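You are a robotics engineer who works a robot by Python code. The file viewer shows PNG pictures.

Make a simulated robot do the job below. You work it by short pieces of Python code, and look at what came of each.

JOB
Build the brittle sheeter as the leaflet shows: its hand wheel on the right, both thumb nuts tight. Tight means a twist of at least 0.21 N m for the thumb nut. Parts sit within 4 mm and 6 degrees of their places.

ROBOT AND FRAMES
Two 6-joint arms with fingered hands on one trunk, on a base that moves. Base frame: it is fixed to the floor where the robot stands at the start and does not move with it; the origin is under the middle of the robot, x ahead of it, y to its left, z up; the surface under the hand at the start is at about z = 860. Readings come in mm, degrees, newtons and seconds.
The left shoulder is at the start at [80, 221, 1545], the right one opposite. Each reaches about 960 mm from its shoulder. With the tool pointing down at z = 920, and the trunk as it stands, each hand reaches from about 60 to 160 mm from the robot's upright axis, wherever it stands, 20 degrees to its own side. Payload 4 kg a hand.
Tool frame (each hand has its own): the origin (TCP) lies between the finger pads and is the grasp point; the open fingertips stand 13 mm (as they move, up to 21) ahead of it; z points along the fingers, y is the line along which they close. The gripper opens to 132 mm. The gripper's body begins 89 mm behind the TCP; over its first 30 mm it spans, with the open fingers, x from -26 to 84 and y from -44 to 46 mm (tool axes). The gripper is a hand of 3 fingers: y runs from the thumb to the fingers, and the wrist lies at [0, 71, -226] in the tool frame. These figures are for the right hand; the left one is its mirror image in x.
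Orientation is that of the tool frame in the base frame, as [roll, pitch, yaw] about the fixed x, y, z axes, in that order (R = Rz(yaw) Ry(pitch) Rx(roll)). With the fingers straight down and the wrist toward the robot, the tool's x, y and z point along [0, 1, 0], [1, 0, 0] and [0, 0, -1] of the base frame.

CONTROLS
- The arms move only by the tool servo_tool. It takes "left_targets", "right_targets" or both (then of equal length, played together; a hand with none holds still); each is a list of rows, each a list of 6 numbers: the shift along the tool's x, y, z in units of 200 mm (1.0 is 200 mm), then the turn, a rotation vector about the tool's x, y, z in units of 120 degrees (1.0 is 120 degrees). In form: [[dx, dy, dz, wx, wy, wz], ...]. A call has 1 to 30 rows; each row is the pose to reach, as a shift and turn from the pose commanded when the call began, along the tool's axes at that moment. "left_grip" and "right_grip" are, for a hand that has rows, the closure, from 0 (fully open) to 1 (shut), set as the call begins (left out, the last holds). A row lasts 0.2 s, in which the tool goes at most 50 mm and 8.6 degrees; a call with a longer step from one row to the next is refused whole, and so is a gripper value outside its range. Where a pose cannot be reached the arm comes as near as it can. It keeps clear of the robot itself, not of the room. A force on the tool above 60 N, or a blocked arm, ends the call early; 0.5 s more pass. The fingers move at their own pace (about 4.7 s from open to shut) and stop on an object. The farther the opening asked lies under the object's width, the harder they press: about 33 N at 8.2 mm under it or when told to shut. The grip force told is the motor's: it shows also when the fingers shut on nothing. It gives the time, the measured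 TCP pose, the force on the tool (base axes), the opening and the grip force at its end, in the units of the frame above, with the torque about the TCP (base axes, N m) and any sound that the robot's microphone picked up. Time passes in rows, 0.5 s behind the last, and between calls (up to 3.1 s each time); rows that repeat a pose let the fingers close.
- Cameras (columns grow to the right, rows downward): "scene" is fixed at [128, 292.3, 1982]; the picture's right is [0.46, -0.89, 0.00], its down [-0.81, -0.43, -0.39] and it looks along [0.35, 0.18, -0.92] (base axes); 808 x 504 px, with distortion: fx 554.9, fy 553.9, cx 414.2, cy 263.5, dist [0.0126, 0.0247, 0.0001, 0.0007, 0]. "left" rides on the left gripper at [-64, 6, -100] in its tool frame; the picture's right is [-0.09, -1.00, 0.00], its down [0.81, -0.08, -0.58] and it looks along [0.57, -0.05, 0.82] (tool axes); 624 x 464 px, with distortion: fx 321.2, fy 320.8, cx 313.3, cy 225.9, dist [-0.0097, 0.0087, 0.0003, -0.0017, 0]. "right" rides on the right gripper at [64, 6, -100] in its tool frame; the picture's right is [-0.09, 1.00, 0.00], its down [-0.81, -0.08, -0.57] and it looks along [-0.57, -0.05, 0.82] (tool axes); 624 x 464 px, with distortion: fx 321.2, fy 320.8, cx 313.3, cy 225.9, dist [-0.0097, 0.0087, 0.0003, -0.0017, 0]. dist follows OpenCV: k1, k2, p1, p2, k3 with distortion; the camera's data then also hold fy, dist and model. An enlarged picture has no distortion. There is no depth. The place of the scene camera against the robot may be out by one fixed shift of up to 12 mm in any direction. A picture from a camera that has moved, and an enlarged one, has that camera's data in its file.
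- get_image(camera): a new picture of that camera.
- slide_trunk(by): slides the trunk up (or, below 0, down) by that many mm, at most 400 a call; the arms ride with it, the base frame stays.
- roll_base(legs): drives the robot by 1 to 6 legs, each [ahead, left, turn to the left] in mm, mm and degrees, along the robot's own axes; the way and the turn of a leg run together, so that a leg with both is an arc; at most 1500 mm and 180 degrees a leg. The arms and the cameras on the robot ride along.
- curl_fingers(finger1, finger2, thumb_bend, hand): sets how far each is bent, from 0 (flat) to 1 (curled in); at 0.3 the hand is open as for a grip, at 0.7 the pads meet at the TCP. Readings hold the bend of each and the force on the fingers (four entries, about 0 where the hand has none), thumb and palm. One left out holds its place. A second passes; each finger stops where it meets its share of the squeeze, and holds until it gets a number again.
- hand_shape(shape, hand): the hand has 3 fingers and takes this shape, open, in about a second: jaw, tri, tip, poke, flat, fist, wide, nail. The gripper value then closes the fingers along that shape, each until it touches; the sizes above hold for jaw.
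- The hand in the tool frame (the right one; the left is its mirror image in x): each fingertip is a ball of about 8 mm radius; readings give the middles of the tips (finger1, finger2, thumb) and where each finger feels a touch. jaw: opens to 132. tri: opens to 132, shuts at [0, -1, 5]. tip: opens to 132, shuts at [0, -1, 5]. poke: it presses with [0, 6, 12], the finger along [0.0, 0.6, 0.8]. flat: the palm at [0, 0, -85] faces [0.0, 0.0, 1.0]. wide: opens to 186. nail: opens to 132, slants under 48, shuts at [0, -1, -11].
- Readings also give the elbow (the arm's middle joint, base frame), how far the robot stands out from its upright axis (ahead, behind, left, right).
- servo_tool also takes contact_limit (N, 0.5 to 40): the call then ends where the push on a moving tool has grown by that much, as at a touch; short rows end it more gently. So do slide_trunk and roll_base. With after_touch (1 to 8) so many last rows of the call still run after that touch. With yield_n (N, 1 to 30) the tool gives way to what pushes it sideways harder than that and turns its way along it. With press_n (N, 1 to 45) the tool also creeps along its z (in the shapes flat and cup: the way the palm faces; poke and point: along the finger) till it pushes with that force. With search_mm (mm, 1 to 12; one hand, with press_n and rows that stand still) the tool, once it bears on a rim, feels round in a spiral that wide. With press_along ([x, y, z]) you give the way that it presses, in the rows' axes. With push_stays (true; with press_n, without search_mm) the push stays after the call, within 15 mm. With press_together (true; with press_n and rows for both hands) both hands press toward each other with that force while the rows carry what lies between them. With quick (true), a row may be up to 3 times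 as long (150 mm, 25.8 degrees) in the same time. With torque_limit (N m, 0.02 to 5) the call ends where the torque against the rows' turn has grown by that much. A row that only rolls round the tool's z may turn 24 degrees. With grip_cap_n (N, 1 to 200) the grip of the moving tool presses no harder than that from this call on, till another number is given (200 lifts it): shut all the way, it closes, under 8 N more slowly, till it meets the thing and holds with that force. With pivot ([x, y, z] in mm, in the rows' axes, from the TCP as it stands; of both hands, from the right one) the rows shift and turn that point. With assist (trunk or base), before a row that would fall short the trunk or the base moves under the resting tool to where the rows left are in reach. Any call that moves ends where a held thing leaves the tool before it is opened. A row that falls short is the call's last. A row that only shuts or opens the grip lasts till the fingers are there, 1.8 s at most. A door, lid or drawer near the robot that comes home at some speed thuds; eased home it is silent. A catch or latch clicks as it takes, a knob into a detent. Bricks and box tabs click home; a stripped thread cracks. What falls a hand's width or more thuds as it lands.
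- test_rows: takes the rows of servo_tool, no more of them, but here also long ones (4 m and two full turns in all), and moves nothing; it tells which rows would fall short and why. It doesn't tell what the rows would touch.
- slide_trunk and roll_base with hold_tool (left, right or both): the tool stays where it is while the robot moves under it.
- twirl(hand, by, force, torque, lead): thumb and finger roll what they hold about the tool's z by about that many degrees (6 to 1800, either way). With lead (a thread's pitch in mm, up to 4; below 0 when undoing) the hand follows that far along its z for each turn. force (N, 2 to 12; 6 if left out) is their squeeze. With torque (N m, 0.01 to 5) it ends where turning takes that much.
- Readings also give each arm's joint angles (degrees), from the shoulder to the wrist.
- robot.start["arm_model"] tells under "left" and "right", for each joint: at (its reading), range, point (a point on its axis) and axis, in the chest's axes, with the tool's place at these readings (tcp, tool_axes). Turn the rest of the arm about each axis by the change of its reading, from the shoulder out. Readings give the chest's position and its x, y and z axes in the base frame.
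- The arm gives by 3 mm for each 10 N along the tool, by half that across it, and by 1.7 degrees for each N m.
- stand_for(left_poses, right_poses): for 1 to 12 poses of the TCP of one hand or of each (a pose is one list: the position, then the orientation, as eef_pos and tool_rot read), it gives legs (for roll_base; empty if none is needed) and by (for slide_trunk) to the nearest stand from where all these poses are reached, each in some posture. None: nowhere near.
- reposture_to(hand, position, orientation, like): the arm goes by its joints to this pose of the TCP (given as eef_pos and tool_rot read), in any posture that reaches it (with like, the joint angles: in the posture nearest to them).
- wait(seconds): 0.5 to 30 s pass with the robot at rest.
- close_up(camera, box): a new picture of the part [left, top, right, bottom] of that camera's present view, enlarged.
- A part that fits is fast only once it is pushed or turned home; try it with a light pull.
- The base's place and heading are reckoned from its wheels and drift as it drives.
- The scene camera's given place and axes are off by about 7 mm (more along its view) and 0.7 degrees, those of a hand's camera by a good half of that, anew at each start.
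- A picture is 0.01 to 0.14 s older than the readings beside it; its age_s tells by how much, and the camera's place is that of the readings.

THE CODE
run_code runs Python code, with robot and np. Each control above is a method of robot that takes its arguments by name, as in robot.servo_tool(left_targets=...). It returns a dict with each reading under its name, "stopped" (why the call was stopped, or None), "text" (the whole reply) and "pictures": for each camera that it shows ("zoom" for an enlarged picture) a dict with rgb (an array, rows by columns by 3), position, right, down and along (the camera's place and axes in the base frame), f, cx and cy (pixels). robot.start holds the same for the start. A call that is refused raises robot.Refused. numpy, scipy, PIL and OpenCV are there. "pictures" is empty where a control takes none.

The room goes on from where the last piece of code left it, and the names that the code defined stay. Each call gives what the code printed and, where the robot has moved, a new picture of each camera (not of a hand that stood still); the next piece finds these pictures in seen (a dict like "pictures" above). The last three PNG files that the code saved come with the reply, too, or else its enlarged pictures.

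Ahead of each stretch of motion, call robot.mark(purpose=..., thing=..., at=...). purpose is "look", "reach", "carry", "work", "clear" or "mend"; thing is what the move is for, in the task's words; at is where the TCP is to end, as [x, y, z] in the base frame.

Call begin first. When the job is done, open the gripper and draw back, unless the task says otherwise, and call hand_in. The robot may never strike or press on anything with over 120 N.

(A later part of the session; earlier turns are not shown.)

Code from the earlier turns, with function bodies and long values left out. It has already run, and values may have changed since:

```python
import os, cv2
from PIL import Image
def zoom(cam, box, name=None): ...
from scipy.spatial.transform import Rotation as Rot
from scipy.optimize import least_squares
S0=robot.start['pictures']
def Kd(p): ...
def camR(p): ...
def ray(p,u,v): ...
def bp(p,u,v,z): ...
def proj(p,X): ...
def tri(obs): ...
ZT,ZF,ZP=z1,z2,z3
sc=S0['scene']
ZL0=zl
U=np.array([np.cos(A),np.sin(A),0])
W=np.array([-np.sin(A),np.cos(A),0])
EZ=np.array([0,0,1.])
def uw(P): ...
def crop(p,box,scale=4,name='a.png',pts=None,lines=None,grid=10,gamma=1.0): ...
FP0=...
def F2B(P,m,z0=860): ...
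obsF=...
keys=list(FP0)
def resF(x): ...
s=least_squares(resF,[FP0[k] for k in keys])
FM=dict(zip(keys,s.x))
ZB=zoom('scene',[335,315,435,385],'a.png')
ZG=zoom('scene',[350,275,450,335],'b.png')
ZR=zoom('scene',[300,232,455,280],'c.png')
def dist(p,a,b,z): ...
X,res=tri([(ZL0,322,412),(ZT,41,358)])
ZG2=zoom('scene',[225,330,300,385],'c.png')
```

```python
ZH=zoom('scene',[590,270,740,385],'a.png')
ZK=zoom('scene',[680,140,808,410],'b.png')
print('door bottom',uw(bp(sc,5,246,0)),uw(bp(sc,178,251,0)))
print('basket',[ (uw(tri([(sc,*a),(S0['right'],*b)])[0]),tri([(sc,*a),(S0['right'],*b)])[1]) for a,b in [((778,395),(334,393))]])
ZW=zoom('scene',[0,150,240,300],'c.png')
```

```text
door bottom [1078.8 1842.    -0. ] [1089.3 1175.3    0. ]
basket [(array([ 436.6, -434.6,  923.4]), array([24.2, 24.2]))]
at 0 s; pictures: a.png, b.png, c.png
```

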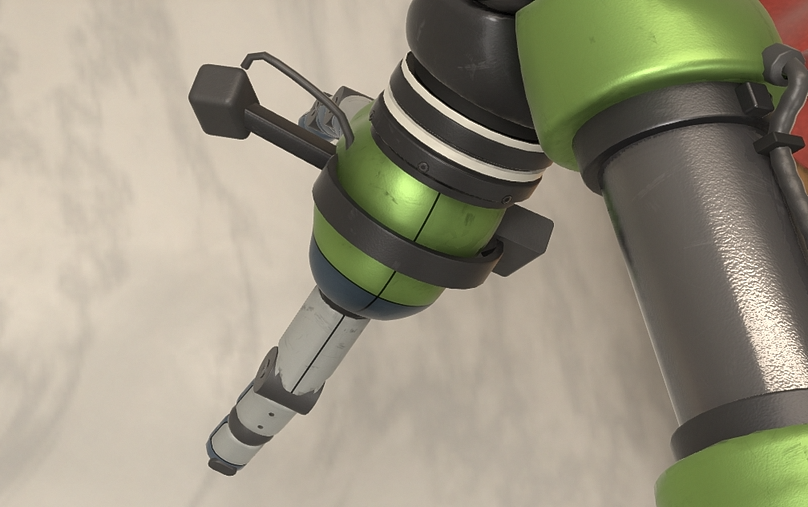

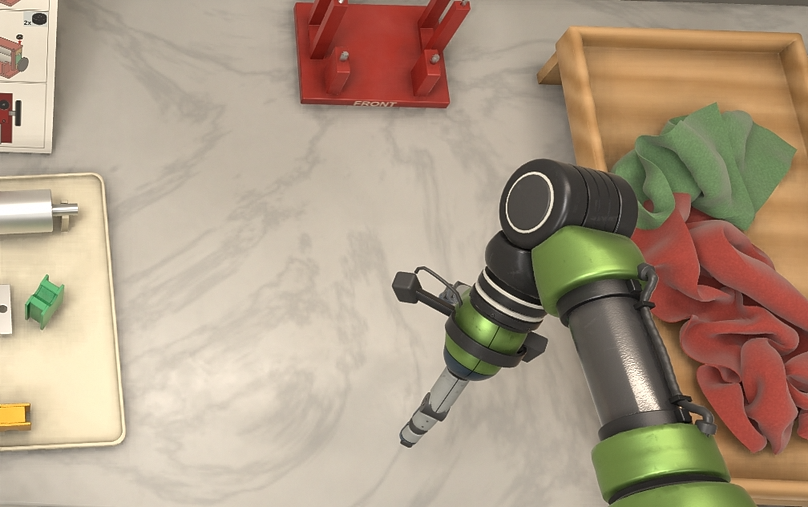

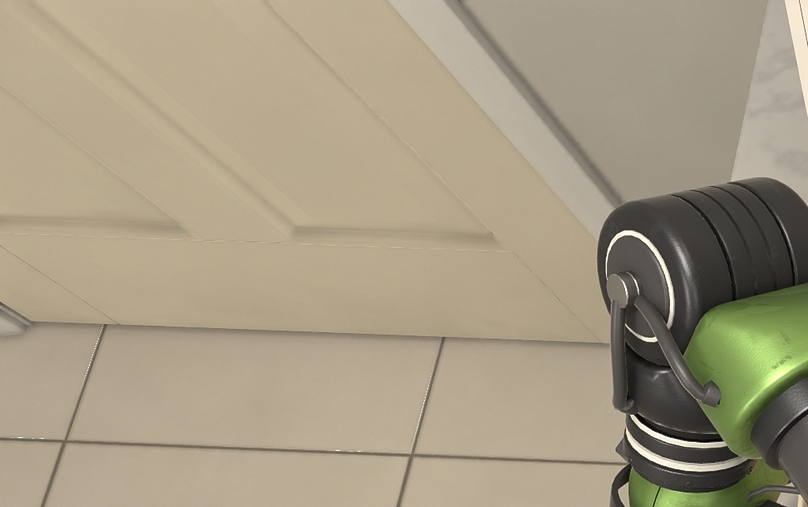

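```python
AM=robot.start['arm_model']
def fk(hand,q,full=False):
    m=AM[hand]; R=np.eye(3); t=np.zeros(3); pts=[]
    for i in range(7):
        p=np.array(m['point'][i]); pts.append(R@p+t)
        ax=np.array(m['axis'][i])
        if not ax.any(): continue
        Ri=Rot.from_rotvec(ax/np.linalg.norm(ax)*np.radians(q[i]-m['at'][i])).as_matrix()
        t=t+R@(p-Ri@p); R=R@Ri
    P=R@np.array(m['tcp'])+t; Rt=R@np.array(m['tool_axes']).T
    return (P,Rt,pts) if full else (P,Rt)
def Rz(a): return Rot.from_euler('z',a,degrees=True).as_matrix()
def RPY(r): return Rot.from_euler('xyz',r,degrees=True).as_matrix()
def toRPY(R): return Rot.from_matrix(R).as_euler('xyz',degrees=True)
def Rdown(yaw,ty=0,tx=0): return RPY([180,0,yaw])@Rot.from_euler('y',ty,degrees=True).as_matrix()@Rot.from_euler('x',tx,degrees=True).as_matrix()
IDX=[0,1,3,4,5,6]
def ik(hand,P,R,chest,q0):
    cp,cR=chest; Pc=cR.T@(np.array(P)-cp); Rc=cR.T@R
    rg=np.array(AM[hand]['range'],float)[IDX]
    def f(x):
        q=np.zeros(7); q[IDX]=x; p,r=fk(hand,q)
        return np.r_[p-Pc,200*Rot.from_matrix(r@Rc.T).as_rotvec()]
    s=least_squares(f,np.clip(np.array(q0,float)[IDX],rg[:,0]+.5,rg[:,1]-.5),bounds=(rg[:,0],rg[:,1]),max_nfev=40)
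    q=np.zeros(7); q[IDX]=s.x; return q,np.linalg.norm(s.fun)
def B(u,w,z): return u*U+w*W+z*EZ
def chest_at(u,w,head,dz): return (B(u,w,1544.4+dz)+Rz(head)@np.array([7.5,3.3,0]),Rz(head))
def ang(p,a,b,z):
    d=bp(p,*b,z)-bp(p,*a,z); return np.degrees(np.arctan2(d[1],d[0]))
parts=dict(lowA=(bp(ZB,174,170,890),ang(ZB,(173,243),(175,98),890)),lowB=(bp(ZB,294,378,890),ang(ZB,(212,358),(360,323),890)),
 upA=(bp(ZB,602,328,890),ang(ZB,(524,295),(677,288),890)),grA=(bp(ZG,651,186,915),ang(ZG,(571,226),(662,102),915)),
 grB=(bp(ZG2,212,158,915),ang(ZG2,(107,136),(300,87),915)),upB=(bp(ZG2,545,325,890),ang(ZG2,(470,343),(506,297),890)),
 rol=(bp(ZR,563,239,900),ang(ZR,(355,249),(772,230),900)),feed=(bp(ZG,268,256,870),ang(ZG,(67,265),(470,246),870)),
 nut=(bp(ZB,420,134,877),0),top=(bp(ZT,219,255,870),ang(ZT,(119,289),(316,280),870)),wrol=(bp(ZT,210,100,900),ang(ZR,(0,264),(175,257),900)))
for k,(p,a) in parts.items(): print(k,p,uw(p),round(a,1))
poses=[('L',F2B([-69.5,0,62],FM),Rdown(25.8)),('R',F2B([69.5,0,55],FM),Rdown(25.8)),('Rhi',F2B([69.5,0,220],FM),Rdown(25.8)),('roll',F2B([0,0,55],FM),Rdown(-64.2)),('nutR',F2B([69.5,23,140],FM),Rdown(-30)),
('lowA',parts['lowA'][0],Rdown(27)),('lowB',parts['lowB'][0],Rdown(-49)),('upA',parts['upA'][0],Rdown(-60)),('grA',parts['grA'][0],Rdown(-7)),('grB',parts['grB'][0],Rdown(-48)),('upB',parts['upB'][0],Rdown(-8)),('wrol',parts['wrol'][0],Rdown(-60)),('rol',parts['rol'][0],Rdown(-60)),('top',parts['top'][0],Rdown(-60)),('feed',parts['feed'][0],Rdown(-60))]
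for st in [(280,-190,0,-80),(230,-150,-20,-100),(200,-150,-35,-120)]:
    ch=chest_at(*st); print(st,'shoulder',uw(ch[0]+ch[1]@np.array([76,217,0])))
    for n,P,R in poses:
        d=ch[1].T@(P-ch[0])-np.array([76,217,0]); q0=[np.degrees(np.arctan2(d[1],d[0])),30,0,60,0,-70,0]
        q,e=ik('left',P,R,ch,q0); print('  ',n,q,round(e,1))
```

```text
lowA [334.9 540.3 890. ] [531.9 348.1 890. ] 29.4
lowB [299.6 481.7 890. ] [475.1 310.  890. ] -48.8
upA [351.  413.5 890. ] [492.9 226.4 890. ] -59.6
grA [479.2 439.1 915. ] [619.9 195.4 915. ] -7.3
grB [213.5 719.5 915. ] [497.6 561.8 915. ] -47.3
upB [218.5 644.9 890. ] [470.5 492.2 890. ] -6.4
rol [549.4 528.5 900. ] [721.3 246.8 900. ] -59.4
feed [430.3 525.  870. ] [611.9 294.  870. ] -59.5
nut [379.  486.6 877. ] [549.1 280.9 877. ] 0
top [329.8 691.9 870. ] [591.3 487.7 870. ] -59.6
wrol [419.4 749.7 900. ] [697.  502.2 900. ] -59.8
(280, -190, 0, -80) shoulder [ 448.8  -25.6 1464.4]
   L [   7.1   30.8    0.    62.8  -38.9 -104.8  -77.9] 0.0
   R [  -5.    45.6    0.    35.4  -34.2 -101.9  -60.2] 0.0
   Rhi [  -4.8   44.4    0.    62.2  -41.6 -115.   -80.7] 41.9
   roll [   4.7   18.9    0.    80.2  -15.1  -62.  -156.2] 0.0
   nutR [  -4.2   33.8    0.    70.9  -35.3  -85.7 -119.2] 0.0
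   lowA [  99.4  -10.2    0.   110.8  -12.8  -62.6 -160.5] 0.0
   lowB [107.  -11.4   0.  113.4  23.8 -85.  115.2] 56.4
   upA [107.  -22.    0.  121.6  29.9 -89.8 105.4] 40.3
   grA [  75.5  -26.8    0.   127.5   -5.6  -61.3 -171.6] 0.0
   grB [107.   28.6   0.   66.8  22.2 -78.4 113.5] 64.2
   upB [107.   10.7   0.   87.7   5.5 -62.1 153.5] 52.8
   wrol [ 96.3  27.5   0.   64.5  37.  -76.7 109.9] 0.0
   rol [ 77.9  -7.2   0.  109.6  29.4 -75.3 131.5] 0.0
   top [107.   20.9   0.   69.9  38.9 -82.3 100.6] 0.3
   feed [ 98.7  -8.5   0.  105.9  37.  -82.5 111.2] 0.0
(230, -150, -20, -100) shoulder [ 444.8  -53.3 1444.4]
   L [  30.    29.9    0.    67.5  -40.  -106.   -82.7] 0.0
   R [  17.4   41.3    0.    46.8  -36.  -106.3  -66.4] 0.0
   Rhi [  17.4   41.3    0.    71.   -44.3 -115.   -86.8] 48.4
   roll [  27.9   18.3    0.    84.3  -12.6  -64.8 -160.6] 0.0
   nutR [  18.5   32.7    0.    75.9  -34.4  -87.6 -123.6] 0.0
   lowA [ 107.    -6.7    0.   109.1  -31.5  -68.  -147.7] 50.9
   lowB [107.  -14.3   0.  117.4   1.2 -75.1 133. ] 127.2
   upA [107.  -23.2   0.  125.5  12.1 -80.2 122.7] 96.8
   grA [  96.8  -22.4    0.   128.    -6.4  -65.9 -172. ] 7.7
   grB [107.   22.4   0.   75.  -12.2 -68.9 135.1] 192.9
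   upB [107.    8.3   0.   90.  -27.6 -61.2 172. ] 161.7
   wrol [107.   30.8   0.   63.9  19.8 -72.9 120.4] 64.0
   rol [100.1  -3.    0.  108.7  30.  -79.2 131.2] 0.0
   top [107.   19.8   0.   75.3   7.4 -73.1 121.5] 120.2
   feed [107.   -5.4   0.  107.4  22.3 -79.7 123. ] 49.5
(200, -150, -35, -120) shoulder [ 432.5 -112.2 1424.4]
   L [  51.1   30.1    0.    70.6  -40.9 -104.5  -89.7] 0.0
   R [  38.    37.6    0.    56.6  -38.5 -107.9  -75. ] 0.0
   Rhi [  37.7   39.4    0.    78.1  -46.9 -115.   -94.8] 46.0
   roll [  49.9   18.4    0.    87.5   -7.6  -66.8 -168.6] 0.0
   nutR [  39.5   31.6    0.    81.3  -32.   -88.  -130.7] 0.0
   lowA [ 107.    -2.7    0.   102.9  -54.8  -72.5 -132.2] 132.3
   lowB [107.  -14.6   0.  116.5 -19.7 -67.6 149.2] 194.7
   upA [107.  -21.7   0.  125.1  -6.  -73.4 137. ] 153.4
   grA [ 107.   -13.3    0.   123.9  -15.9  -71.2 -169.7] 39.2
   grB [107.   17.7   0.   77.2 -38.4 -62.2 155.8] 309.0
   upB [ 107.     6.1    0.    87.2  -58.7  -60.  -157.1] 262.2
   wrol [107.   33.3   0.   58.7 -11.8 -62.2 139.4] 179.8
   rol [107.    4.8   0.  104.1  14.6 -78.8 138.6] 53.1
   top [107.   19.1   0.   73.5 -20.3 -63.2 140.8] 227.0
   feed [107.   -1.9   0.  105.3  -0.6 -73.4 137. ] 126.2
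at 0 s; pictures: none, as the robot has not moved
```

```python
def aik(hand,P,R,chest):
    # approximate analytic IK, branch with negative wrist pitch
    cp,cR=chest; Pc=cR.T@(np.array(P)-cp); Rc=cR.T@R
    if hand=='right':
        M=np.diag([1,-1,1]); Pc=M@(Pc+np.array([0,3.6,0]))-np.array([0,3.6,0]); Rc=M@Rc@np.diag([-1,1,1])
    Wp=Pc+Rc@np.array([0,70.7,-225.6]); S=np.array([76.1,217.4,0.8]); d=Wp-S
    L1,L2=376.9,344.0; D=np.linalg.norm(d)
    if D>L1+L2-1: return None
    q1=np.arctan2(d[1],d[0]); r=np.hypot(d[0],d[1])
    el=np.arccos(np.clip((D*D-L1*L1-L2*L2)/(2*L1*L2),-1,1))
    up=np.arctan2(r,-d[2])-np.arctan2(L2*np.sin(el),L1+L2*np.cos(el)); fa=up+el
    h=np.array([np.cos(q1),np.sin(q1),0]); f=h*np.sin(fa)-EZ*np.cos(fa); n=np.array([np.sin(q1),-np.cos(q1),0])
    a7=Rc@np.array([0,-0.6428,0.766])
    q6=-np.arccos(np.clip(f@a7,-1,1)); n6=np.cross(a7,f); n6/=np.linalg.norm(n6)
    q5=np.arctan2(np.cross(n,n6)@(-f),n@n6)
    x=Rc[:,0]; q7=np.arctan2(np.cross(n6,-x)@(-a7),n6@(-x))
    return np.degrees([q1,up,0,el,q5,q6,q7])+np.array([0,-5.9,0,12.1,0,0,0])
st0=robot.start
def chest(r): return np.array(r['chest position'],float),np.array(r['chest axes'],float).T
for h in ('left','right'): print(aik(h,st0[h+'_eef_pos'],RPY(st0[h+'_tool_rot']),chest(st0)),st0[h+'_joint angles'])
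RG=np.array(AM['left']['range'],float)
def margin(q):
    if q is None: return -99
    m=np.minimum(q-RG[:,0],RG[:,1]-q); m[2]=99; m[3]=min(m[3],q[3]-25); return m.min()
def evalstand(hand,st,verbose=False):
    ch=chest_at(*st); yb=25.8 if hand=='left' else 205.8; ms=[]
    L=[('Llo',[F2B([-69.5,0,52],FM)],[yb]),('Rlo',[F2B([69.5,0,50],FM)],[yb]),('Rhi',[F2B([69.5,0,210],FM)],[yb]),('Lhi',[F2B([-69.5,0,210],FM)],[yb]),
       ('roll',[F2B([0,0,55],FM),F2B([0,0,190],FM)],[-64.2])]
    for k,(p,a) in parts.items():
        if k=='nut': continue
        L.append((k,[p,p+[0,0,100]],[a,a+180] if k[:2] in('lo','up','gr') else [a]))
    for n,Ps,ys in L:
        mm=[min(margin(aik(hand,P,Rdown(y),ch)) for P in Ps) for y in ys]; ms.append(max(mm))
        if verbose: print('  ',n,[(round(y),round(m,1),aik(hand,Ps[0],Rdown(y),ch)) for y,m in zip(ys,mm)])
    return min(ms)
import itertools,time
for hand,heads,ws in (('left',(-10,0,10,20,25),range(-400,-100,40)),('right',(50,60,70,80,90),range(-50,300,50))):
    out=[(evalstand(hand,st),st) for st in itertools.product((200,240,280,320),ws,heads,(40,0,-50,-100))]
    for u in (200,240,280,320):
        o=sorted([x for x in out if x[1][0]==u],reverse=True)[:3]; print(hand,[(round(a,1),b) for a,b in o])
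    evalstand(hand,max(out)[1],True)
```

```text
[  64.8   32.2    0.    62.4  -36.9 -104.5  -69.2] [65.0, 31.3, 0.0, 64.3, -38.3, -110.1, -73.8]
[ -28.    46.8    0.    31.8   18.5 -108.    28.1] [-28.0, 45.1, 0.0, 35.6, 19.6, -115.7, 30.9]
left [(-99, (200, -120, 25, 40)), (-99, (200, -120, 25, 0)), (-99, (200, -120, 25, -50))]
left [(np.float64(-8.3), (240, -240, 0, -100)), (np.float64(-18.2), (240, -160, -10, -100)), (np.float64(-18.4), (240, -240, -10, -100))]
left [(np.float64(-1.5), (280, -240, 10, -100)), (np.float64(-4.5), (280, -280, 10, -100)), (np.float64(-9.7), (280, -240, 0, -50))]
left [(np.float64(-2.8), (320, -280, 20, -100)), (np.float64(-3.7), (320, -320, 25, -100)), (np.float64(-5.7), (320, -240, 20, -100))]
   Llo [(26, np.float64(18.3), array([  0.2,  35.5,   0. ,  56.5, -38.6, -96.7, -75.3]))]
   Rlo [(26, np.float64(2.6), array([-11.8,  51. ,   0. ,  27.6, -34.8, -93. , -57.8]))]
   Rhi [(26, np.float64(-1.5), array([ -11.8,   48.6,    0. ,   59.2,  -39.5, -116.5,  -75.9]))]
   Lhi [(26, np.float64(0.2), array([   0.2,   39.5,    0. ,   76.2,  -43. , -114.8,  -91.3]))]
   roll [(-64, np.float64(8.4), array([  -1.7,   22.9,    0. ,   77.7,  -13.4,  -56.4, -158.9]))]
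   lowA [(29, np.float64(14.6), array([  84.9,   -4.9,    0. ,  109. ,  -17.6,  -61.7, -152.2])), (209, np.float64(-31.3), array([  91.9,   15.3,    0. ,   84.6,   14.9, -131.3,   23.5]))]
   lowB [(-49, np.float64(0.2), array([106.8,  -6.2,   0. , 110.3,  38.6, -86.9, 106.1])), (131, np.float64(-14.9), array([  86.7,    2.8,    0. ,  100.6,  -36.5, -117.2,  -66.8]))]
   upA [(-60, np.float64(3.0), array([104. , -17.1,   0. , 120. ,  39.7, -91.1,  99.2])), (120, np.float64(-14.9), array([  77.7,   -9.6,    0. ,  113.5,  -37.2, -116.6,  -68.8]))]
   grA [(-7, np.float64(0.4), array([  63.3,  -20. ,    0. ,  126.4,   -7. ,  -60.8, -169.3])), (173, np.float64(-42.8), array([  66.7,    1.7,    0. ,  106.1,    6.2, -141.2,    9.4]))]
   grB [(-47, np.float64(3.2), array([103.8,  34.7,   0. ,  58.4,  38.9, -75.5, 102.8])), (133, np.float64(-0.5), array([ 91.9,  53. ,   0. ,  24.5, -33.6, -93.8, -54.6]))]
   upB [(-6, np.float64(3.9), array([103.1,  15.4,   0. ,  84.3,  21.6, -59.3, 145.2])), (174, np.float64(-17.3), array([  96.5,   39.9,    0. ,   45.1,  -16.1, -115.6,  -25. ]))]
   rol [(-59, np.float64(28.2), array([ 66.1,  -1.1,   0. , 106.7,  28.9, -71.3, 132. ]))]
   feed [(-59, np.float64(22.2), array([ 84.8,  -3.7,   0. , 104.4,  36.4, -77.4, 113.1]))]
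   top [(-60, np.float64(13.0), array([ 94. ,  25.5,   0. ,  66. ,  39.5, -75.9,  99.7]))]
   wrol [(-60, np.float64(23.0), array([ 84. ,  33.7,   0. ,  57.7,  38. , -69.7, 107.5]))]
right [(np.float64(9.5), (200, 100, 70, -50)), (np.float64(6.8), (200, 50, 80, -50)), (np.float64(5.9), (200, 100, 80, -50))]
right [(np.float64(10.6), (240, 100, 80, 0)), (np.float64(8.7), (240, 150, 50, -50)), (np.float64(8.7), (240, 50, 90, 0))]
right [(np.float64(8.7), (280, 150, 70, 0)), (np.float64(7.9), (280, 200, 60, 0)), (np.float64(7.1), (280, 200, 70, 0))]
right [(np.float64(7.8), (320, 250, 50, 0)), (np.float64(6.0), (320, 250, 60, 0)), (np.float64(5.9), (320, 200, 60, 40))]
   Llo [(206, np.float64(31.4), array([ 65.9,  25.4,   0. ,  56.4, -41.6, -71.6, -89.4]))]
   Rlo [(206, np.float64(11.5), array([ 79.6,  36.9,   0. ,  36.5, -44.1, -56.6, -93.7]))]
   Rhi [(206, np.float64(27.4), array([  79.6,   32.2,    0. ,   71.8,  -36.1,  -80.3, -114.8]))]
   Lhi [(206, np.float64(22.8), array([  65.9,   24.9,    0. ,   83.7,  -39.1,  -92.2, -106.8]))]
   roll [(-64, np.float64(23.3), array([ 83.1,  21.7,   0. ,  62.7,  26.1, -45. , 138. ]))]
   lowA [(29, np.float64(16.1), array([-18.9, -20.1,   0. , 105.5,  19.4, -42.7, 149.6])), (209, np.float64(-21.2), array([ -26.4,    0.5,    0. ,   86.5,   -9.6, -119.7,  -14.8]))]
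   lowB [(-49, np.float64(21.6), array([-49. , -18.5,   0. , 104.3, -40.6, -80.7, -85. ])), (131, np.float64(-0.1), array([ -20.7,  -12.3,    0. ,   99.3,   34.4, -101.6,   60.2]))]
   upA [(-60, np.float64(17.5), array([-49.7, -29.3,   0. , 111.4, -39.5, -85.1, -73.9])), (120, np.float64(2.1), array([ -8.8, -24.9,   0. , 108.8,  33.7, -99.5,  57.6]))]
   grA [(-7, np.float64(10.6), array([ 15.2, -35.8,   0. , 118.9,  18. , -39.7, 152. ])), (173, np.float64(-25.8), array([   6.4,  -14.7,    0. ,  105.5,   -7.1, -124.1,  -11. ]))]
   grB [(-47, np.float64(28.6), array([-39.5,  19.6,   0. ,  65.8, -40.8, -73.2, -93.1])), (133, np.float64(6.1), array([-25. ,  30. ,   0. ,  49.5,  34.8, -93.8,  58.1]))]
   upB [(-6, np.float64(32.5), array([ -40.2,    2.1,    0. ,   84.7,  -29.7,  -50.6, -130.5])), (174, np.float64(-11.1), array([ -30.7,   23.2,    0. ,   56. ,   18. , -108.9,   27.4]))]
   rol [(-59, np.float64(25.6), array([   7.5,  -16.8,    0. ,  104.7,  -31.9,  -54.3, -125.5]))]
   feed [(-59, np.float64(28.6), array([-18.6, -17.9,   0. , 100.5, -40.9, -65.6, -98. ]))]
   top [(-60, np.float64(30.9), array([-28.3,  11.1,   0. ,  70.1, -41.7, -70.8, -89.3]))]
   wrol [(-60, np.float64(36.2), array([ -15.9,   16.6,    0. ,   67.6,  -40.1,  -65.3, -101.1]))]
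at 0 s; pictures: none, as the robot has not moved
```

```python
def aik(hand,P,R,chest):
    cp,cR=chest; Pc=cR.T@(np.array(P)-cp); Rc=cR.T@R
    if hand=='right':
        M=np.diag([1,-1,1]); Pc=M@(Pc+np.array([0,3.6,0]))-np.array([0,3.6,0]); Rc=M@Rc@np.diag([-1,1,1])
    Wp=Pc+Rc@np.array([0,70.7,-225.6])+[0,0,4]; S=np.array([76.1,217.4,0.8]); d=Wp-S
    L1,L2=376.9,344.0; D=np.linalg.norm(d)
    if D>L1+L2-1: return None
    q1=np.arctan2(d[1],d[0]); r=np.hypot(d[0],d[1])
    el=np.arccos(np.clip((D*D-L1*L1-L2*L2)/(2*L1*L2),-1,1))
    up=np.arctan2(r,-d[2])-np.arctan2(L2*np.sin(el),L1+L2*np.cos(el)); fa=up+el+np.radians(6.3)
    h=np.array([np.cos(q1),np.sin(q1),0]); f=h*np.sin(fa)-EZ*np.cos(fa); n=np.array([np.sin(q1),-np.cos(q1),0])
    a7=Rc@np.array([0,-0.6428,0.766])
    q6=-np.arccos(np.clip(f@a7,-1,1)); n6=np.cross(a7,f); n6/=np.linalg.norm(n6)
    q5=np.arctan2(np.cross(n,n6)@(-f),n@n6)
    x=Rc[:,0]; q7=np.arctan2(np.cross(n6,-x)@(-a7),n6@(-x))
    return np.degrees([q1,up,0,el,q5,q6,q7])+np.array([0,-5.9,0,12.1,0,0,0])
for h in ('left','right'): print(aik(h,st0[h+'_eef_pos'],RPY(st0[h+'_tool_rot']),chest(st0)),st0[h+'_joint angles'])
print(Rdown(25.8,15)[:,2]@U)
def evalstand(st,th=15,verbose=False):
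    ch=chest_at(*st); ms=[]; up=np.array([0,0,50])
    L=[('Llo',[F2B([-69.5,0,52],FM)],Rdown(25.8,th)),('Rlo',[F2B([69.5,0,50],FM)],Rdown(25.8,th)),('Rhi',[F2B([69.5,0,200],FM)],Rdown(25.8,th)),('Lhi',[F2B([-69.5,0,200],FM)],Rdown(25.8,th)),
       ('rollLo',[F2B([0,0,55],FM)],Rdown(115.8,0,-25)),('rollHi',[F2B([0,0,180],FM)],Rdown(115.8,0,-30)),('topP',[F2B([0,0,135],FM),F2B([0,0,180],FM)],Rdown(-64.2)),('feedP',[F2B([0,-61,70],FM)],Rdown(-64.2))]
    for k,add,t,tx in (('lowA',0,th,0),('lowB',180,th,0),('upA',180,th,0),('grA',0,th,0),('grB',180,th,0),('upB',180,th,0),('rol',180,0,-15),('wrol',180,0,-15),('top',180,0,0),('feed',180,0,0)):
        p,a=parts[k]; L.append((k,[p,p+up*(0.3 if k in('top','feed') else 1)],Rdown(a+add,t,tx)))
    for n,Ps,R in L:
        qs=[aik('left',P,R,ch) for P in Ps]; m=min(margin(q) for q in qs); ms.append(m)
        if verbose: print('  ',n,round(m,1),qs[-1])
    return min(ms)
for th in (15,20):
    out=[(evalstand(st,th),st) for st in itertools.product((240,280,320),range(-320,-100,40),(0,10,20),(40,0,-50))]
    for u in (240,280,320):
        o=sorted([x for x in out if x[1][0]==u],reverse=True)[:3]; print(th,[(round(float(a),1),b) for a,b in o])
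    evalstand(max(out)[1],th,True)
```

```text
[  64.8   32.2    0.    63.   -38.3 -110.   -73.7] [65.0, 31.3, 0.0, 64.3, -38.3, -110.1, -73.8]
[ -28.    46.3    0.    33.4   19.5 -115.    30.7] [-28.0, 45.1, 0.0, 35.6, 19.6, -115.7, 30.9]
0.2587938164596884
15 [(-10.9, (240, -200, 0, -50)), (-99.0, (240, -120, 20, 40)), (-99.0, (240, -120, 20, 0))]
15 [(-10.2, (280, -240, 10, -50)), (-10.7, (280, -200, 0, -50)), (-12.3, (280, -200, 10, -50))]
15 [(-3.9, (320, -200, 10, 0)), (-9.8, (320, -200, 0, 0)), (-9.9, (320, -240, 10, -50))]
   Llo 26.3 [ -7.   22.1   0.   60.9 -42.  -88.7 -58.6]
   Rlo 5.0 [-19.8  40.1   0.   30.  -39.7 -87.1 -40.7]
   Rhi 4.3 [ -19.8   33.1    0.    68.   -43.  -110.7  -61.3]
   Lhi 8.0 [  -7.    21.8    0.    86.2  -44.4 -107.   -75.8]
   rollLo 16.9 [ -5.8  26.2   0.   57.8   5.5 -98.1  21.7]
   rollHi -0.7 [  -6.6   22.5    0.    84.     4.2 -115.7   23.9]
   topP 15.6 [  -7.4   19.6    0.    87.4  -15.6  -70.2 -156.4]
   feedP 23.8 [ -10.5    9.7    0.    82.7  -19.8  -57.2 -148.2]
   lowA 2.6 [ 100.7  -15.3    0.   109.6    7.1  -52.6 -168. ]
   lowB 8.8 [  85.2  -12.6    0.   107.3  -41.5 -106.2  -56.4]
   upA 11.0 [  73.8  -25.8    0.   117.2  -40.8 -104.   -53.8]
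   grA 1.3 [ 81.9 -29.9   0.  123.8  20.9 -56.6 170.7]
   grB 15.1 [ 91.9  27.9   0.   60.8 -41.3 -98.3 -56.3]
   upB -3.0 [  94.4   26.5    0.    58.8  -27.9 -118.   -21.3]
   rol -3.9 [  58.2   -1.1    0.   100.8  -17.1 -118.9  -43.4]
   wrol 15.2 [ 79.   31.6   0.   55.2 -21.5 -99.8 -60.1]
   top 13.4 [ 82.9  30.3   0.   44.3 -34.9 -94.8 -59.2]
   feed 2.4 [  69.     0.6    0.    86.2  -31.4 -112.6  -54.1]
20 [(-10.9, (240, -200, 0, -50)), (-12.9, (240, -160, 0, -50)), (-99.0, (240, -120, 20, 40))]
20 [(-5.6, (280, -160, 0, 0)), (-10.2, (280, -240, 10, -50)), (-10.7, (280, -200, 0, -50))]
20 [(-3.9, (320, -200, 10, 0)), (-9.9, (320, -240, 10, -50)), (-11.3, (320, -240, 20, -50))]
   Llo 28.6 [ -7.8  19.1   0.   64.5 -44.  -86.4 -55. ]
   Rlo 12.4 [-20.9  35.4   0.   37.4 -42.3 -87.4 -38.4]
   Rhi 6.3 [ -20.9   30.3    0.    71.7  -45.2 -108.7  -58.6]
   Lhi 10.8 [  -7.8   19.     0.    89.5  -45.7 -104.2  -72.6]
   rollLo 16.9 [ -5.8  26.2   0.   57.8   5.5 -98.1  21.7]
   rollHi -0.7 [  -6.6   22.5    0.    84.     4.2 -115.7   23.9]
   topP 15.6 [  -7.4   19.6    0.    87.4  -15.6  -70.2 -156.4]
   feedP 23.8 [ -10.5    9.7    0.    82.7  -19.8  -57.2 -148.2]
   lowA -3.8 [ 104.5  -15.6    0.   108.8   15.2  -51.7 -172.7]
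   lowB 11.4 [  83.   -14.9    0.   108.2  -43.3 -103.6  -51.2]
   upA 13.2 [  70.6  -28.1    0.   117.6  -42.5 -101.8  -47.4]
   grA 6.6 [ 87.3 -29.2   0.  122.4  29.  -59.1 165.4]
   grB 16.1 [ 90.9  24.9   0.   64.6 -43.5 -96.4 -53.1]
   upB -2.3 [  92.5   25.5    0.    59.4  -30.9 -117.3  -17.9]
   rol -3.9 [  58.2   -1.1    0.   100.8  -17.1 -118.9  -43.4]
   wrol 15.2 [ 79.   31.6   0.   55.2 -21.5 -99.8 -60.1]
   top 13.4 [ 82.9  30.3   0.   44.3 -34.9 -94.8 -59.2]
   feed 2.4 [  69.     0.6    0.    86.2  -31.4 -112.6  -54.1]
at 0 s; pictures: none, as the robot has not moved
```

```python
def ask(poses,hand='left'):
    t=time.time(); r=robot.stand_for(**{hand+'_poses':[list(map(float,np.r_[P,toRPY(R)])) for P,R in poses]})
    L=r['legs']
    return L,r['by'],(uw([L[0][0],L[0][1],0])[:2] if L else None),round(time.time()-t,1)
print(ask([(F2B([69.5,0,50],FM),Rdown(25.8,15)),(F2B([69.5,0,200],FM),Rdown(25.8,15)),(parts['grB'][0],Rdown(133,15))]))
print(ask([(F2B([69.5,0,50],FM),Rdown(25.8,15)),(parts['grB'][0],Rdown(133,15))]))
print(ask([(F2B([69.5,0,50],FM),Rdown(205.8,0)),(parts['grB'][0],Rdown(-47,0))]))
for u in (900,950,1000,1050,1080):
    r=robot.stand_for(left_poses=[[*B(u,50,1000),180,0,-65]],right_poses=[[*B(u,-400,1000),180,0,-65]]); print(u,r['legs'],r['by'])
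```

```text
(None, None, None, 0.6)
(None, None, None, 0.6)
([[225.0, -75.0, 0.0]], -400.0, array([ 172.2, -163.1]), 0.6)
900 [[150.0, 150.0, 0.0], [0.0, 0.0, 15.0]] -300.0
950 None None
1000 None None
1050 None None
1080 None None
at 0 s; pictures: scene
```

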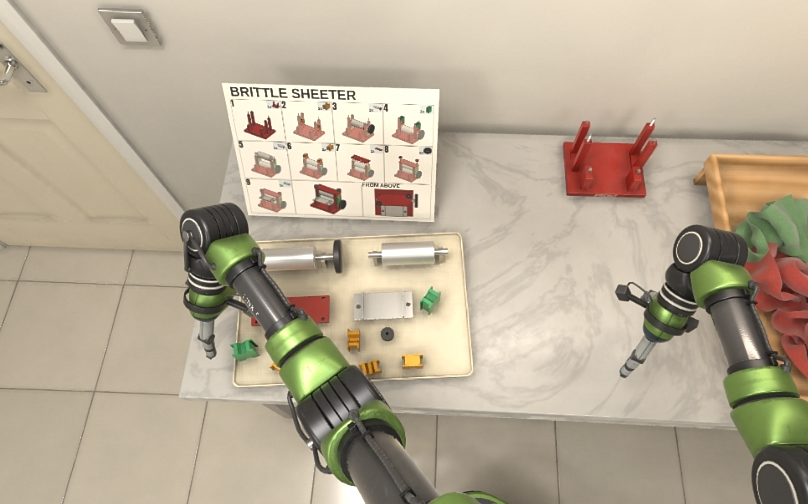

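```python
found=set()
for z in (1320,950):
  for w in (-500,-350,-200,-50,100,250):
    for u in (1060,1100,1140,1180,1220):
        for hand in ('left','right'):
            r=robot.stand_for(**{hand+'_poses':[[*B(u,w,z),180,0,-65]]})
            L=r['legs']
            if L:
                hd=sum(l[2] for l in L); p=uw([L[0][0],L[0][1],0]); found.add((round(p[0]),round(p[1]),hd,r['by'],L[0][0],L[0][1]))
for f in sorted(found,reverse=True)[:45]: print(f)
```

```text
(711, 992, 30.0, 0.0, 225.0, 1200.0)
(711, 992, 15.0, 0.0, 225.0, 1200.0)
(199, 73, 90.0, 0.0, 150.0, 150.0)
(199, 73, 90.0, -300.0, 150.0, 150.0)
(199, 73, 60.0, 0.0, 150.0, 150.0)
(199, 73, 60.0, -300.0, 150.0, 150.0)
(199, 73, -15.0, 0.0, 150.0, 150.0)
(199, 73, -15.0, -300.0, 150.0, 150.0)
(199, 73, -30.0, 0.0, 150.0, 150.0)
(199, 73, -30.0, -300.0, 150.0, 150.0)
(195, 240, 90.0, 0.0, 75.0, 300.0)
(195, 240, 90.0, -300.0, 75.0, 300.0)
(195, 240, -30.0, 0.0, 75.0, 300.0)
(177, -331, 90.0, 0.0, 300.0, -225.0)
(177, -331, 90.0, -300.0, 300.0, -225.0)
(177, -331, -15.0, 0.0, 300.0, -225.0)
(177, -331, -30.0, -200.0, 300.0, -225.0)
(177, -331, -30.0, -300.0, 300.0, -225.0)
(177, -331, -60.0, 0.0, 300.0, -225.0)
(177, -331, -60.0, -300.0, 300.0, -225.0)
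(172, -163, 90.0, 0.0, 225.0, -75.0)
(172, -163, 90.0, -300.0, 225.0, -75.0)
(172, -163, -30.0, 0.0, 225.0, -75.0)
(172, -163, -30.0, -300.0, 225.0, -75.0)
(172, -163, -60.0, 0.0, 225.0, -75.0)
at 0 s; pictures: scene
```

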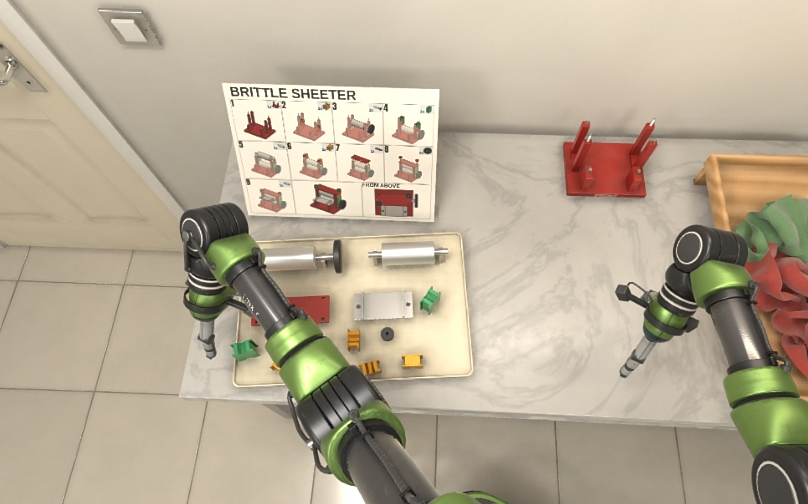

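```python
def opts():
    up=np.array([0,0,50.]); O={}
    for s,a in (('L',-69.5),('R',69.5)):
        for nm,R in (('f20',Rdown(25.8,20)),('f35',Rdown(25.8,35)),('b0',Rdown(205.8)),('b-12',Rdown(205.8,-12)),('b12',Rdown(205.8,12))):
            O[s+nm]=([F2B([a,0,50],FM),F2B([a,0,195],FM)],R)
    O['rollLo']=([F2B([0,0,55],FM)],Rdown(115.8,0,-25)); O['rollHi']=([F2B([0,0,175],FM)],Rdown(115.8,0,-42))
    O['topP']=([F2B([0,0,135],FM),F2B([0,0,180],FM)],Rdown(-64.2)); O['feedP']=([F2B([0,-61,70],FM)],Rdown(-64.2))
    O['nutR']=([F2B([69.5,23,140],FM)],Rdown(-50))
    for k,add,t,tx in (('lowA',0,20,0),('lowB',180,20,0),('lowB',0,-12,0),('upA',0,0,0),('grA',0,20,0),('grB',180,20,0),('grB',0,0,0),('upB',0,0,0),('rol',180,0,-25),('rol',0,0,0),('wrol',180,0,-15),('top',180,0,0),('top',0,0,0),('feed',180,0,0),('feed',0,0,0),('feed',90,0,0)):
        p,a=parts[k]; O[f'{k}{add}_{t}']=([p,p+up*(0.3 if k in('top','feed') else 1)],Rdown(a+add,t,tx))
    return O
O=opts()
sts=[(200,-160,0,-130),(200,-160,-5,-100),(200,-200,0,-130),(200,-200,-5,-100),(200,-200,-10,-70),(200,-240,-5,-100),(220,-200,0,-80)]
print(sts)
for n,(Ps,R) in O.items():
    row=[]
    for st in sts:
        ch=chest_at(*st); qs=[aik('left',P,R,ch) for P in Ps]; ms=[margin(q) for q in qs]; i=int(np.argmin(ms)); q=qs[i]
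        if q is None: row.append('   none'); continue
        m=np.minimum(q-RG[:,0],RG[:,1]-q); m[2]=99; m[3]=min(m[3],q[3]-25)
        row.append(f'{ms[i]:4.0f}j{np.argmin(m)+1} ')
    print(f'{n:12s}',' '.join(row))
```

```text
[(200, -160, 0, -130), (200, -160, -5, -100), (200, -200, 0, -130), (200, -200, -5, -100), (200, -200, -10, -70), (200, -240, -5, -100), (220, -200, 0, -80)]
Lf20            6j6     8j6     7j6     9j6    12j6    11j6    10j6 
Lf35           14j6    17j6    16j6    19j6    22j6    21j6    20j6 
Lb0            11j6    11j6     8j6     9j6    10j6     7j6    11j6 
Lb-12          16j6    16j6    13j6    14j6    15j6    12j6    16j6 
Lb12            none    none    none    none    none    none    none
Rf20            5j6     5j6     4j6     5j6     7j6     6j6     6j6 
Rf35           11j6    12j6    11j6    13j6    15j6    14j6    14j6 
Rb0             8j4    11j4    15j4    17j4    17j4    16j6    13j4 
Rb-12          26j6    27j6    23j6    23j6    25j6    21j6    26j6 
Rb12            none    none    none    none    none    none    none
rollLo          6j6     8j6     4j6     6j6     9j6     5j6     9j6 
rollHi         -1j6     1j6    -3j6    -0j6     3j6    -1j6     3j6 
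topP           11j7    11j7     7j7     7j7     6j7     3j7     9j7 
feedP          16j7    16j7    11j7    11j7    10j7     6j7    14j7 
nutR           29j4    33j4    31j7    30j7    30j7    26j7    33j7 
lowA0_20       11j1     2j1     9j1     1j1    -7j1    -1j1     5j1 
lowB180_20    -15j6    -9j6   -13j6    -7j6    -1j6    -4j6    -5j6 
lowB0_-12       4j1    -5j1     2j1    -6j1   -13j1    -7j1    -2j1 
upA0_0          6j1    -3j1     4j1    -5j1   -13j1    -6j1    -1j1 
grA0_20         7j7     1j7     2j7    -4j7    -7j7    -7j7    -5j7 
grB180_20      -2j6     3j6     2j6     7j1     1j1     6j1     9j6 
grB0_0         -1j1    -8j1    -2j1    -8j1   -15j1    -9j1    -4j1 
upB0_0          1j1    -6j1    -0j1    -7j1   -14j1    -7j1    -3j1 
rol180_0      -18j6   -12j6   -16j6   -11j6    -5j6    -9j6    -8j6 
rol0_0         21j7    26j7    25j7    30j1    22j1    26j1    30j7 
wrol180_0      -4j6     2j6     2j6     7j4     none    none    9j6 
top180_0       -3j6     3j6     3j6    10j6     none    none   10j6 
top0_0         10j1     3j1     8j1     2j1    -5j1     1j1     6j1 
feed180_0     -20j6   -15j6   -17j6   -12j6    -6j6    -8j6   -10j6 
feed0_0        23j1    15j1    20j1    12j1     4j1    10j1    17j1 
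feed90_0       31j6    32j1    33j6    28j1    20j1    24j1    34j1
at 0 s; pictures: none, as the robot has not moved
```

```python
from scipy.spatial.transform import Slerp
CMD={h:(np.array(st0[h+'_eef_pos'],float),RPY(st0[h+'_tool_rot'])) for h in ('left','right')}
def rows_for(hand,poses,base=None):
    P0,R0=base or CMD[hand]; rows=[]; prev=np.zeros(3)
    for P,R in poses:
        d=R0.T@(np.array(P)-P0)/200; w=Rot.from_matrix(R0.T@R).as_rotvec()
        n=np.linalg.norm(w)
        if n>1e-6:
            w2=w-2*np.pi*w/n
            if np.linalg.norm(w2-prev)<np.linalg.norm(w-prev): w=w2
        prev=w; rows.append([float(x) for x in np.r_[d,np.degrees(w)/120]])
    return rows
def orth(R): u,s,v=np.linalg.svd(R); return u@v
def jpath(hand,q0,q1,ch,n=20):
    out=[]
    for t in np.linspace(0,1,n+1)[1:]:
        p,r=fk(hand,np.array(q0)*(1-t)+np.array(q1)*t); out.append((ch[0]+ch[1]@p-[0,0,4],orth(ch[1]@r)))
    return out
ch0=chest(st0)
for ST in [(197,-190,4,-140)]:
  ch=chest_at(*ST)
  for n,(Ps,R) in O.items():
    q=aik('left',Ps[0],R,ch)
    if q is None or margin(q)<0: print(n,'x',q); continue
    r=robot.test_rows(left_targets=rows_for('left',jpath('left',st0['left_joint angles'],q,ch0)))
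    print(n,q,r['text'][:200].replace('\n',' | '))
```

```text
Lf20 [  2.6  34.8   0.   62.4 -44.  -93.3 -67.7] every row is in reach | left fingertips at the last pose, as now bent (base frame): [[732.0, 268.0, 1041.0], [753.0, 277.0, 1049.0], [687.0, 411.0, 1046.0]]
Lf35 [  0.7  25.6   0.   73.  -49.5 -85.3 -57.8] every row is in reach | left fingertips at the last pose, as now bent (base frame): [[734.0, 269.0, 1038.0], [753.0, 277.0, 1052.0], [687.0, 411.0, 1046.0]]
Lb0 [ 17.   45.2   0.   46.1  39.9 -88.   94.6] every row is in reach | left fingertips at the last pose, as now bent (base frame): [[697.0, 413.0, 1045.0], [674.0, 404.0, 1045.0], [741.0, 271.0, 1045.0]]
Lb-12 [ 16.6  34.8   0.   63.9  39.  -84.3  91.9] every row is in reach | left fingertips at the last pose, as now bent (base frame): [[697.0, 414.0, 1047.0], [676.0, 405.0, 1042.0], [742.0, 271.0, 1045.0]]
Lb12 x None
Rf20 [ -9.1  49.9   0.   35.1 -43.4 -92.5 -50.7] every row is in reach | left fingertips at the last pose, as now bent (base frame): [[784.0, 139.0, 1040.0], [805.0, 148.0, 1049.0], [738.0, 282.0, 1046.0]]
Rf35 [-11.7  38.3   0.   51.9 -51.1 -89.5 -43.3] left hand would fall short: row 19, 20 (row 19: the arm would meet the other arm; short by 11.0 mm and 1.0 degrees; the last pose is in reach with the trunk moved by -100.0 mm; with assist the robot l
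Rb0 [  5.   54.5   0.   28.4  39.8 -73.8  98.5] every row is in reach | left fingertips at the last pose, as now bent (base frame): [[748.0, 285.0, 1044.0], [726.0, 276.0, 1044.0], [793.0, 142.0, 1045.0]]
Rb-12 [  3.7  40.7   0.   53.6  36.  -73.   99.6] every row is in reach | left fingertips at the last pose, as now bent (base frame): [[749.0, 285.0, 1047.0], [727.0, 276.0, 1042.0], [794.0, 142.0, 1045.0]]
Rb12 x None
rollLo [   4.    44.2    0.    50.4    4.8 -108.9   18.8] every row is in reach | left fingertips at the last pose, as now bent (base frame): [[808.0, 291.0, 1081.0], [799.0, 313.0, 1081.0], [678.0, 251.0, 1019.0]]
rollHi x [   2.    35.8    0.    82.6   -0.8 -116.6   19.5]
topP [   2.9   38.4    0.    72.8  -12.6  -73.3 -161.6] every row is in reach | left fingertips at the last pose, as now bent (base frame): [[666.0, 259.0, 1129.0], [675.0, 237.0, 1129.0], [809.0, 304.0, 1130.0]]
feedP [   0.8   26.5    0.    81.9  -14.1  -71.  -158.9] every row is in reach | left fingertips at the last pose, as now bent (base frame): [[609.0, 237.0, 1064.0], [618.0, 214.0, 1064.0], [752.0, 281.0, 1065.0]]
nutR [  -3.7   49.4    0.    53.3  -25.6  -71.8 -139.1] every row is in reach | left fingertips at the last pose, as now bent (base frame): [[720.0, 186.0, 1134.0], [734.0, 167.0, 1134.0], [847.0, 264.0, 1135.0]]
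lowA0_20 [  90.6  -10.6    0.   119.6   -2.   -65.2 -147.8] every row is in reach | left fingertips at the last pose, as now bent (base frame): [[138.0, 549.0, 1021.0], [159.0, 558.0, 1029.0], [84.0, 688.0, 1026.0]]
lowB180_20 x [  73.    -4.9    0.   114.1  -46.6 -125.9  -51.2]
lowB0_-12 [ 96.7 -16.1   0.  125.9  28.7 -79.5 118.6] every row is in reach | left fingertips at the last pose, as now bent (base frame): [[9.0, 529.0, 1027.0], [24.0, 510.0, 1022.0], [135.0, 610.0, 1025.0]]
upA0_0 [ 94.7 -19.9   0.  129.6  36.7 -92.  118.9] every row is in reach | left fingertips at the last pose, as now bent (base frame): [[51.0, 470.0, 1024.0], [62.0, 448.0, 1024.0], [190.0, 525.0, 1026.0]]
grA0_20 [  70.5  -18.2    0.   130.2   10.3  -69.4 -164.3] every row is in reach | left fingertips at the last pose, as now bent (base frame): [[228.0, 438.0, 1046.0], [250.0, 434.0, 1054.0], [268.0, 582.0, 1051.0]]
grB180_20 [  86.9   31.8    0.    68.3  -44.4 -111.   -53.4] every row is in reach | left fingertips at the last pose, as now bent (base frame): [[70.0, 846.0, 1045.0], [55.0, 863.0, 1054.0], [-53.0, 761.0, 1050.0]]
grB0_0 [103.2  29.5   0.   74.4  35.6 -85.2 118.6] every row is in reach | left fingertips at the last pose, as now bent (base frame): [[-59.0, 770.0, 1049.0], [-44.0, 751.0, 1049.0], [65.0, 854.0, 1050.0]]
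upB0_0 [100.9  12.1   0.   96.3  14.2 -71.  158.7] every row is in reach | left fingertips at the last pose, as now bent (base frame): [[-19.0, 661.0, 1024.0], [5.0, 657.0, 1024.0], [19.0, 806.0, 1025.0]]
rol180_0 x [  58.5    8.5    0.   104.3   -9.7 -125.3  -36.7]
rol0_0 [ 61.5   3.3   0.  109.2  22.1 -78.9 147.4] every row is in reach | left fingertips at the last pose, as now bent (base frame): [[256.0, 571.0, 1035.0], [267.0, 549.0, 1035.0], [395.0, 627.0, 1036.0]]
wrol180_0 [  76.7   42.6    0.    51.1  -20.2 -109.1  -54.6] every row is in reach | left fingertips at the last pose, as now bent (base frame): [[284.0, 844.0, 1054.0], [273.0, 866.0, 1054.0], [149.0, 791.0, 1016.0]]
top180_0 [  79.8   35.8    0.    56.3  -34.5 -114.4  -61.7] every row is in reach | left fingertips at the last pose, as now bent (base frame): [[192.0, 793.0, 1004.0], [181.0, 815.0, 1004.0], [53.0, 738.0, 1005.0]]
top0_0 [ 92.4  22.5   0.   78.   36.2 -83.3 115.4] every row is in reach | left fingertips at the last pose, as now bent (base frame): [[49.0, 749.0, 1004.0], [59.0, 727.0, 1004.0], [187.0, 805.0, 1005.0]]
feed180_0 x [  64.8   11.8    0.    93.3  -33.3 -133.5  -55.4]
feed0_0 [ 79.1  -3.2   0.  111.2  31.  -82.4 130.5] every row is in reach | left fingertips at the last pose, as now bent (base frame): [[138.0, 575.0, 1004.0], [148.0, 554.0, 1004.0], [276.0, 632.0, 1006.0]]
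feed90_0 [  62.9   -3.     0.   111.1  -31.4  -82.9 -129.6] every row is in reach | left fingertips at the last pose, as now bent (base frame): [[231.0, 527.0, 1005.0], [253.0, 537.0, 1005.0], [175.0, 665.0, 1005.0]]
at 0 s; pictures: scene
```

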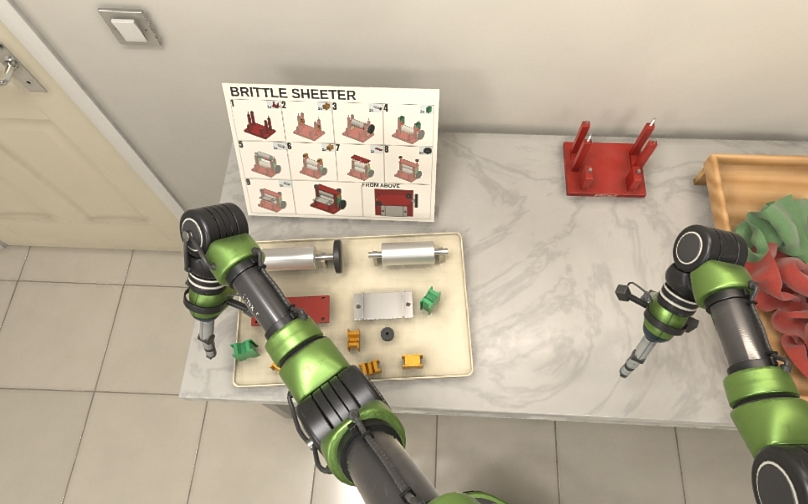

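```python
def pose(r,h='left'): return np.array(r[h+'_eef_pos'],float),RPY(r[h+'_tool_rot'])
def ball_lines(p,C,rad,n=36):
    o=np.array(p['position']); d=C-o; D=np.linalg.norm(d); d/=D
    e1=np.cross(d,[0.3,0.2,1]); e1/=np.linalg.norm(e1); e2=np.cross(d,e1); rr=rad*D/np.sqrt(D*D-rad*rad)
    P=[C+rr*(np.cos(t)*e1+np.sin(t)*e2) for t in np.linspace(0,2*np.pi,n+1)]
    return list(zip(P[:-1:2],P[1::2]))
P,R=pose(st0); tips=[P+R@np.array(t) for t in st0['left_fingertips']]
zt1=zoom('left',[50,125,190,245]); zt2=zoom('left',[450,180,560,262]); 
crop(zt1,[0,0,624,464],1.5,'a.png',lines=sum([ball_lines(zt1,t,8) for t in tips[:2]],[]),grid=20,gamma=.6)
crop(zt2,[0,0,624,464],1.5,'b.png',lines=ball_lines(zt2,tips[2],8),grid=20,gamma=.6)
ZTP=zoom('left',[170,70,310,180],'c.png')
print(R.T@(zt1['position']-P))
```

```text
[-65.1   4.6 -99.8]
at 0 s; pictures: a.png, b.png, c.png
```

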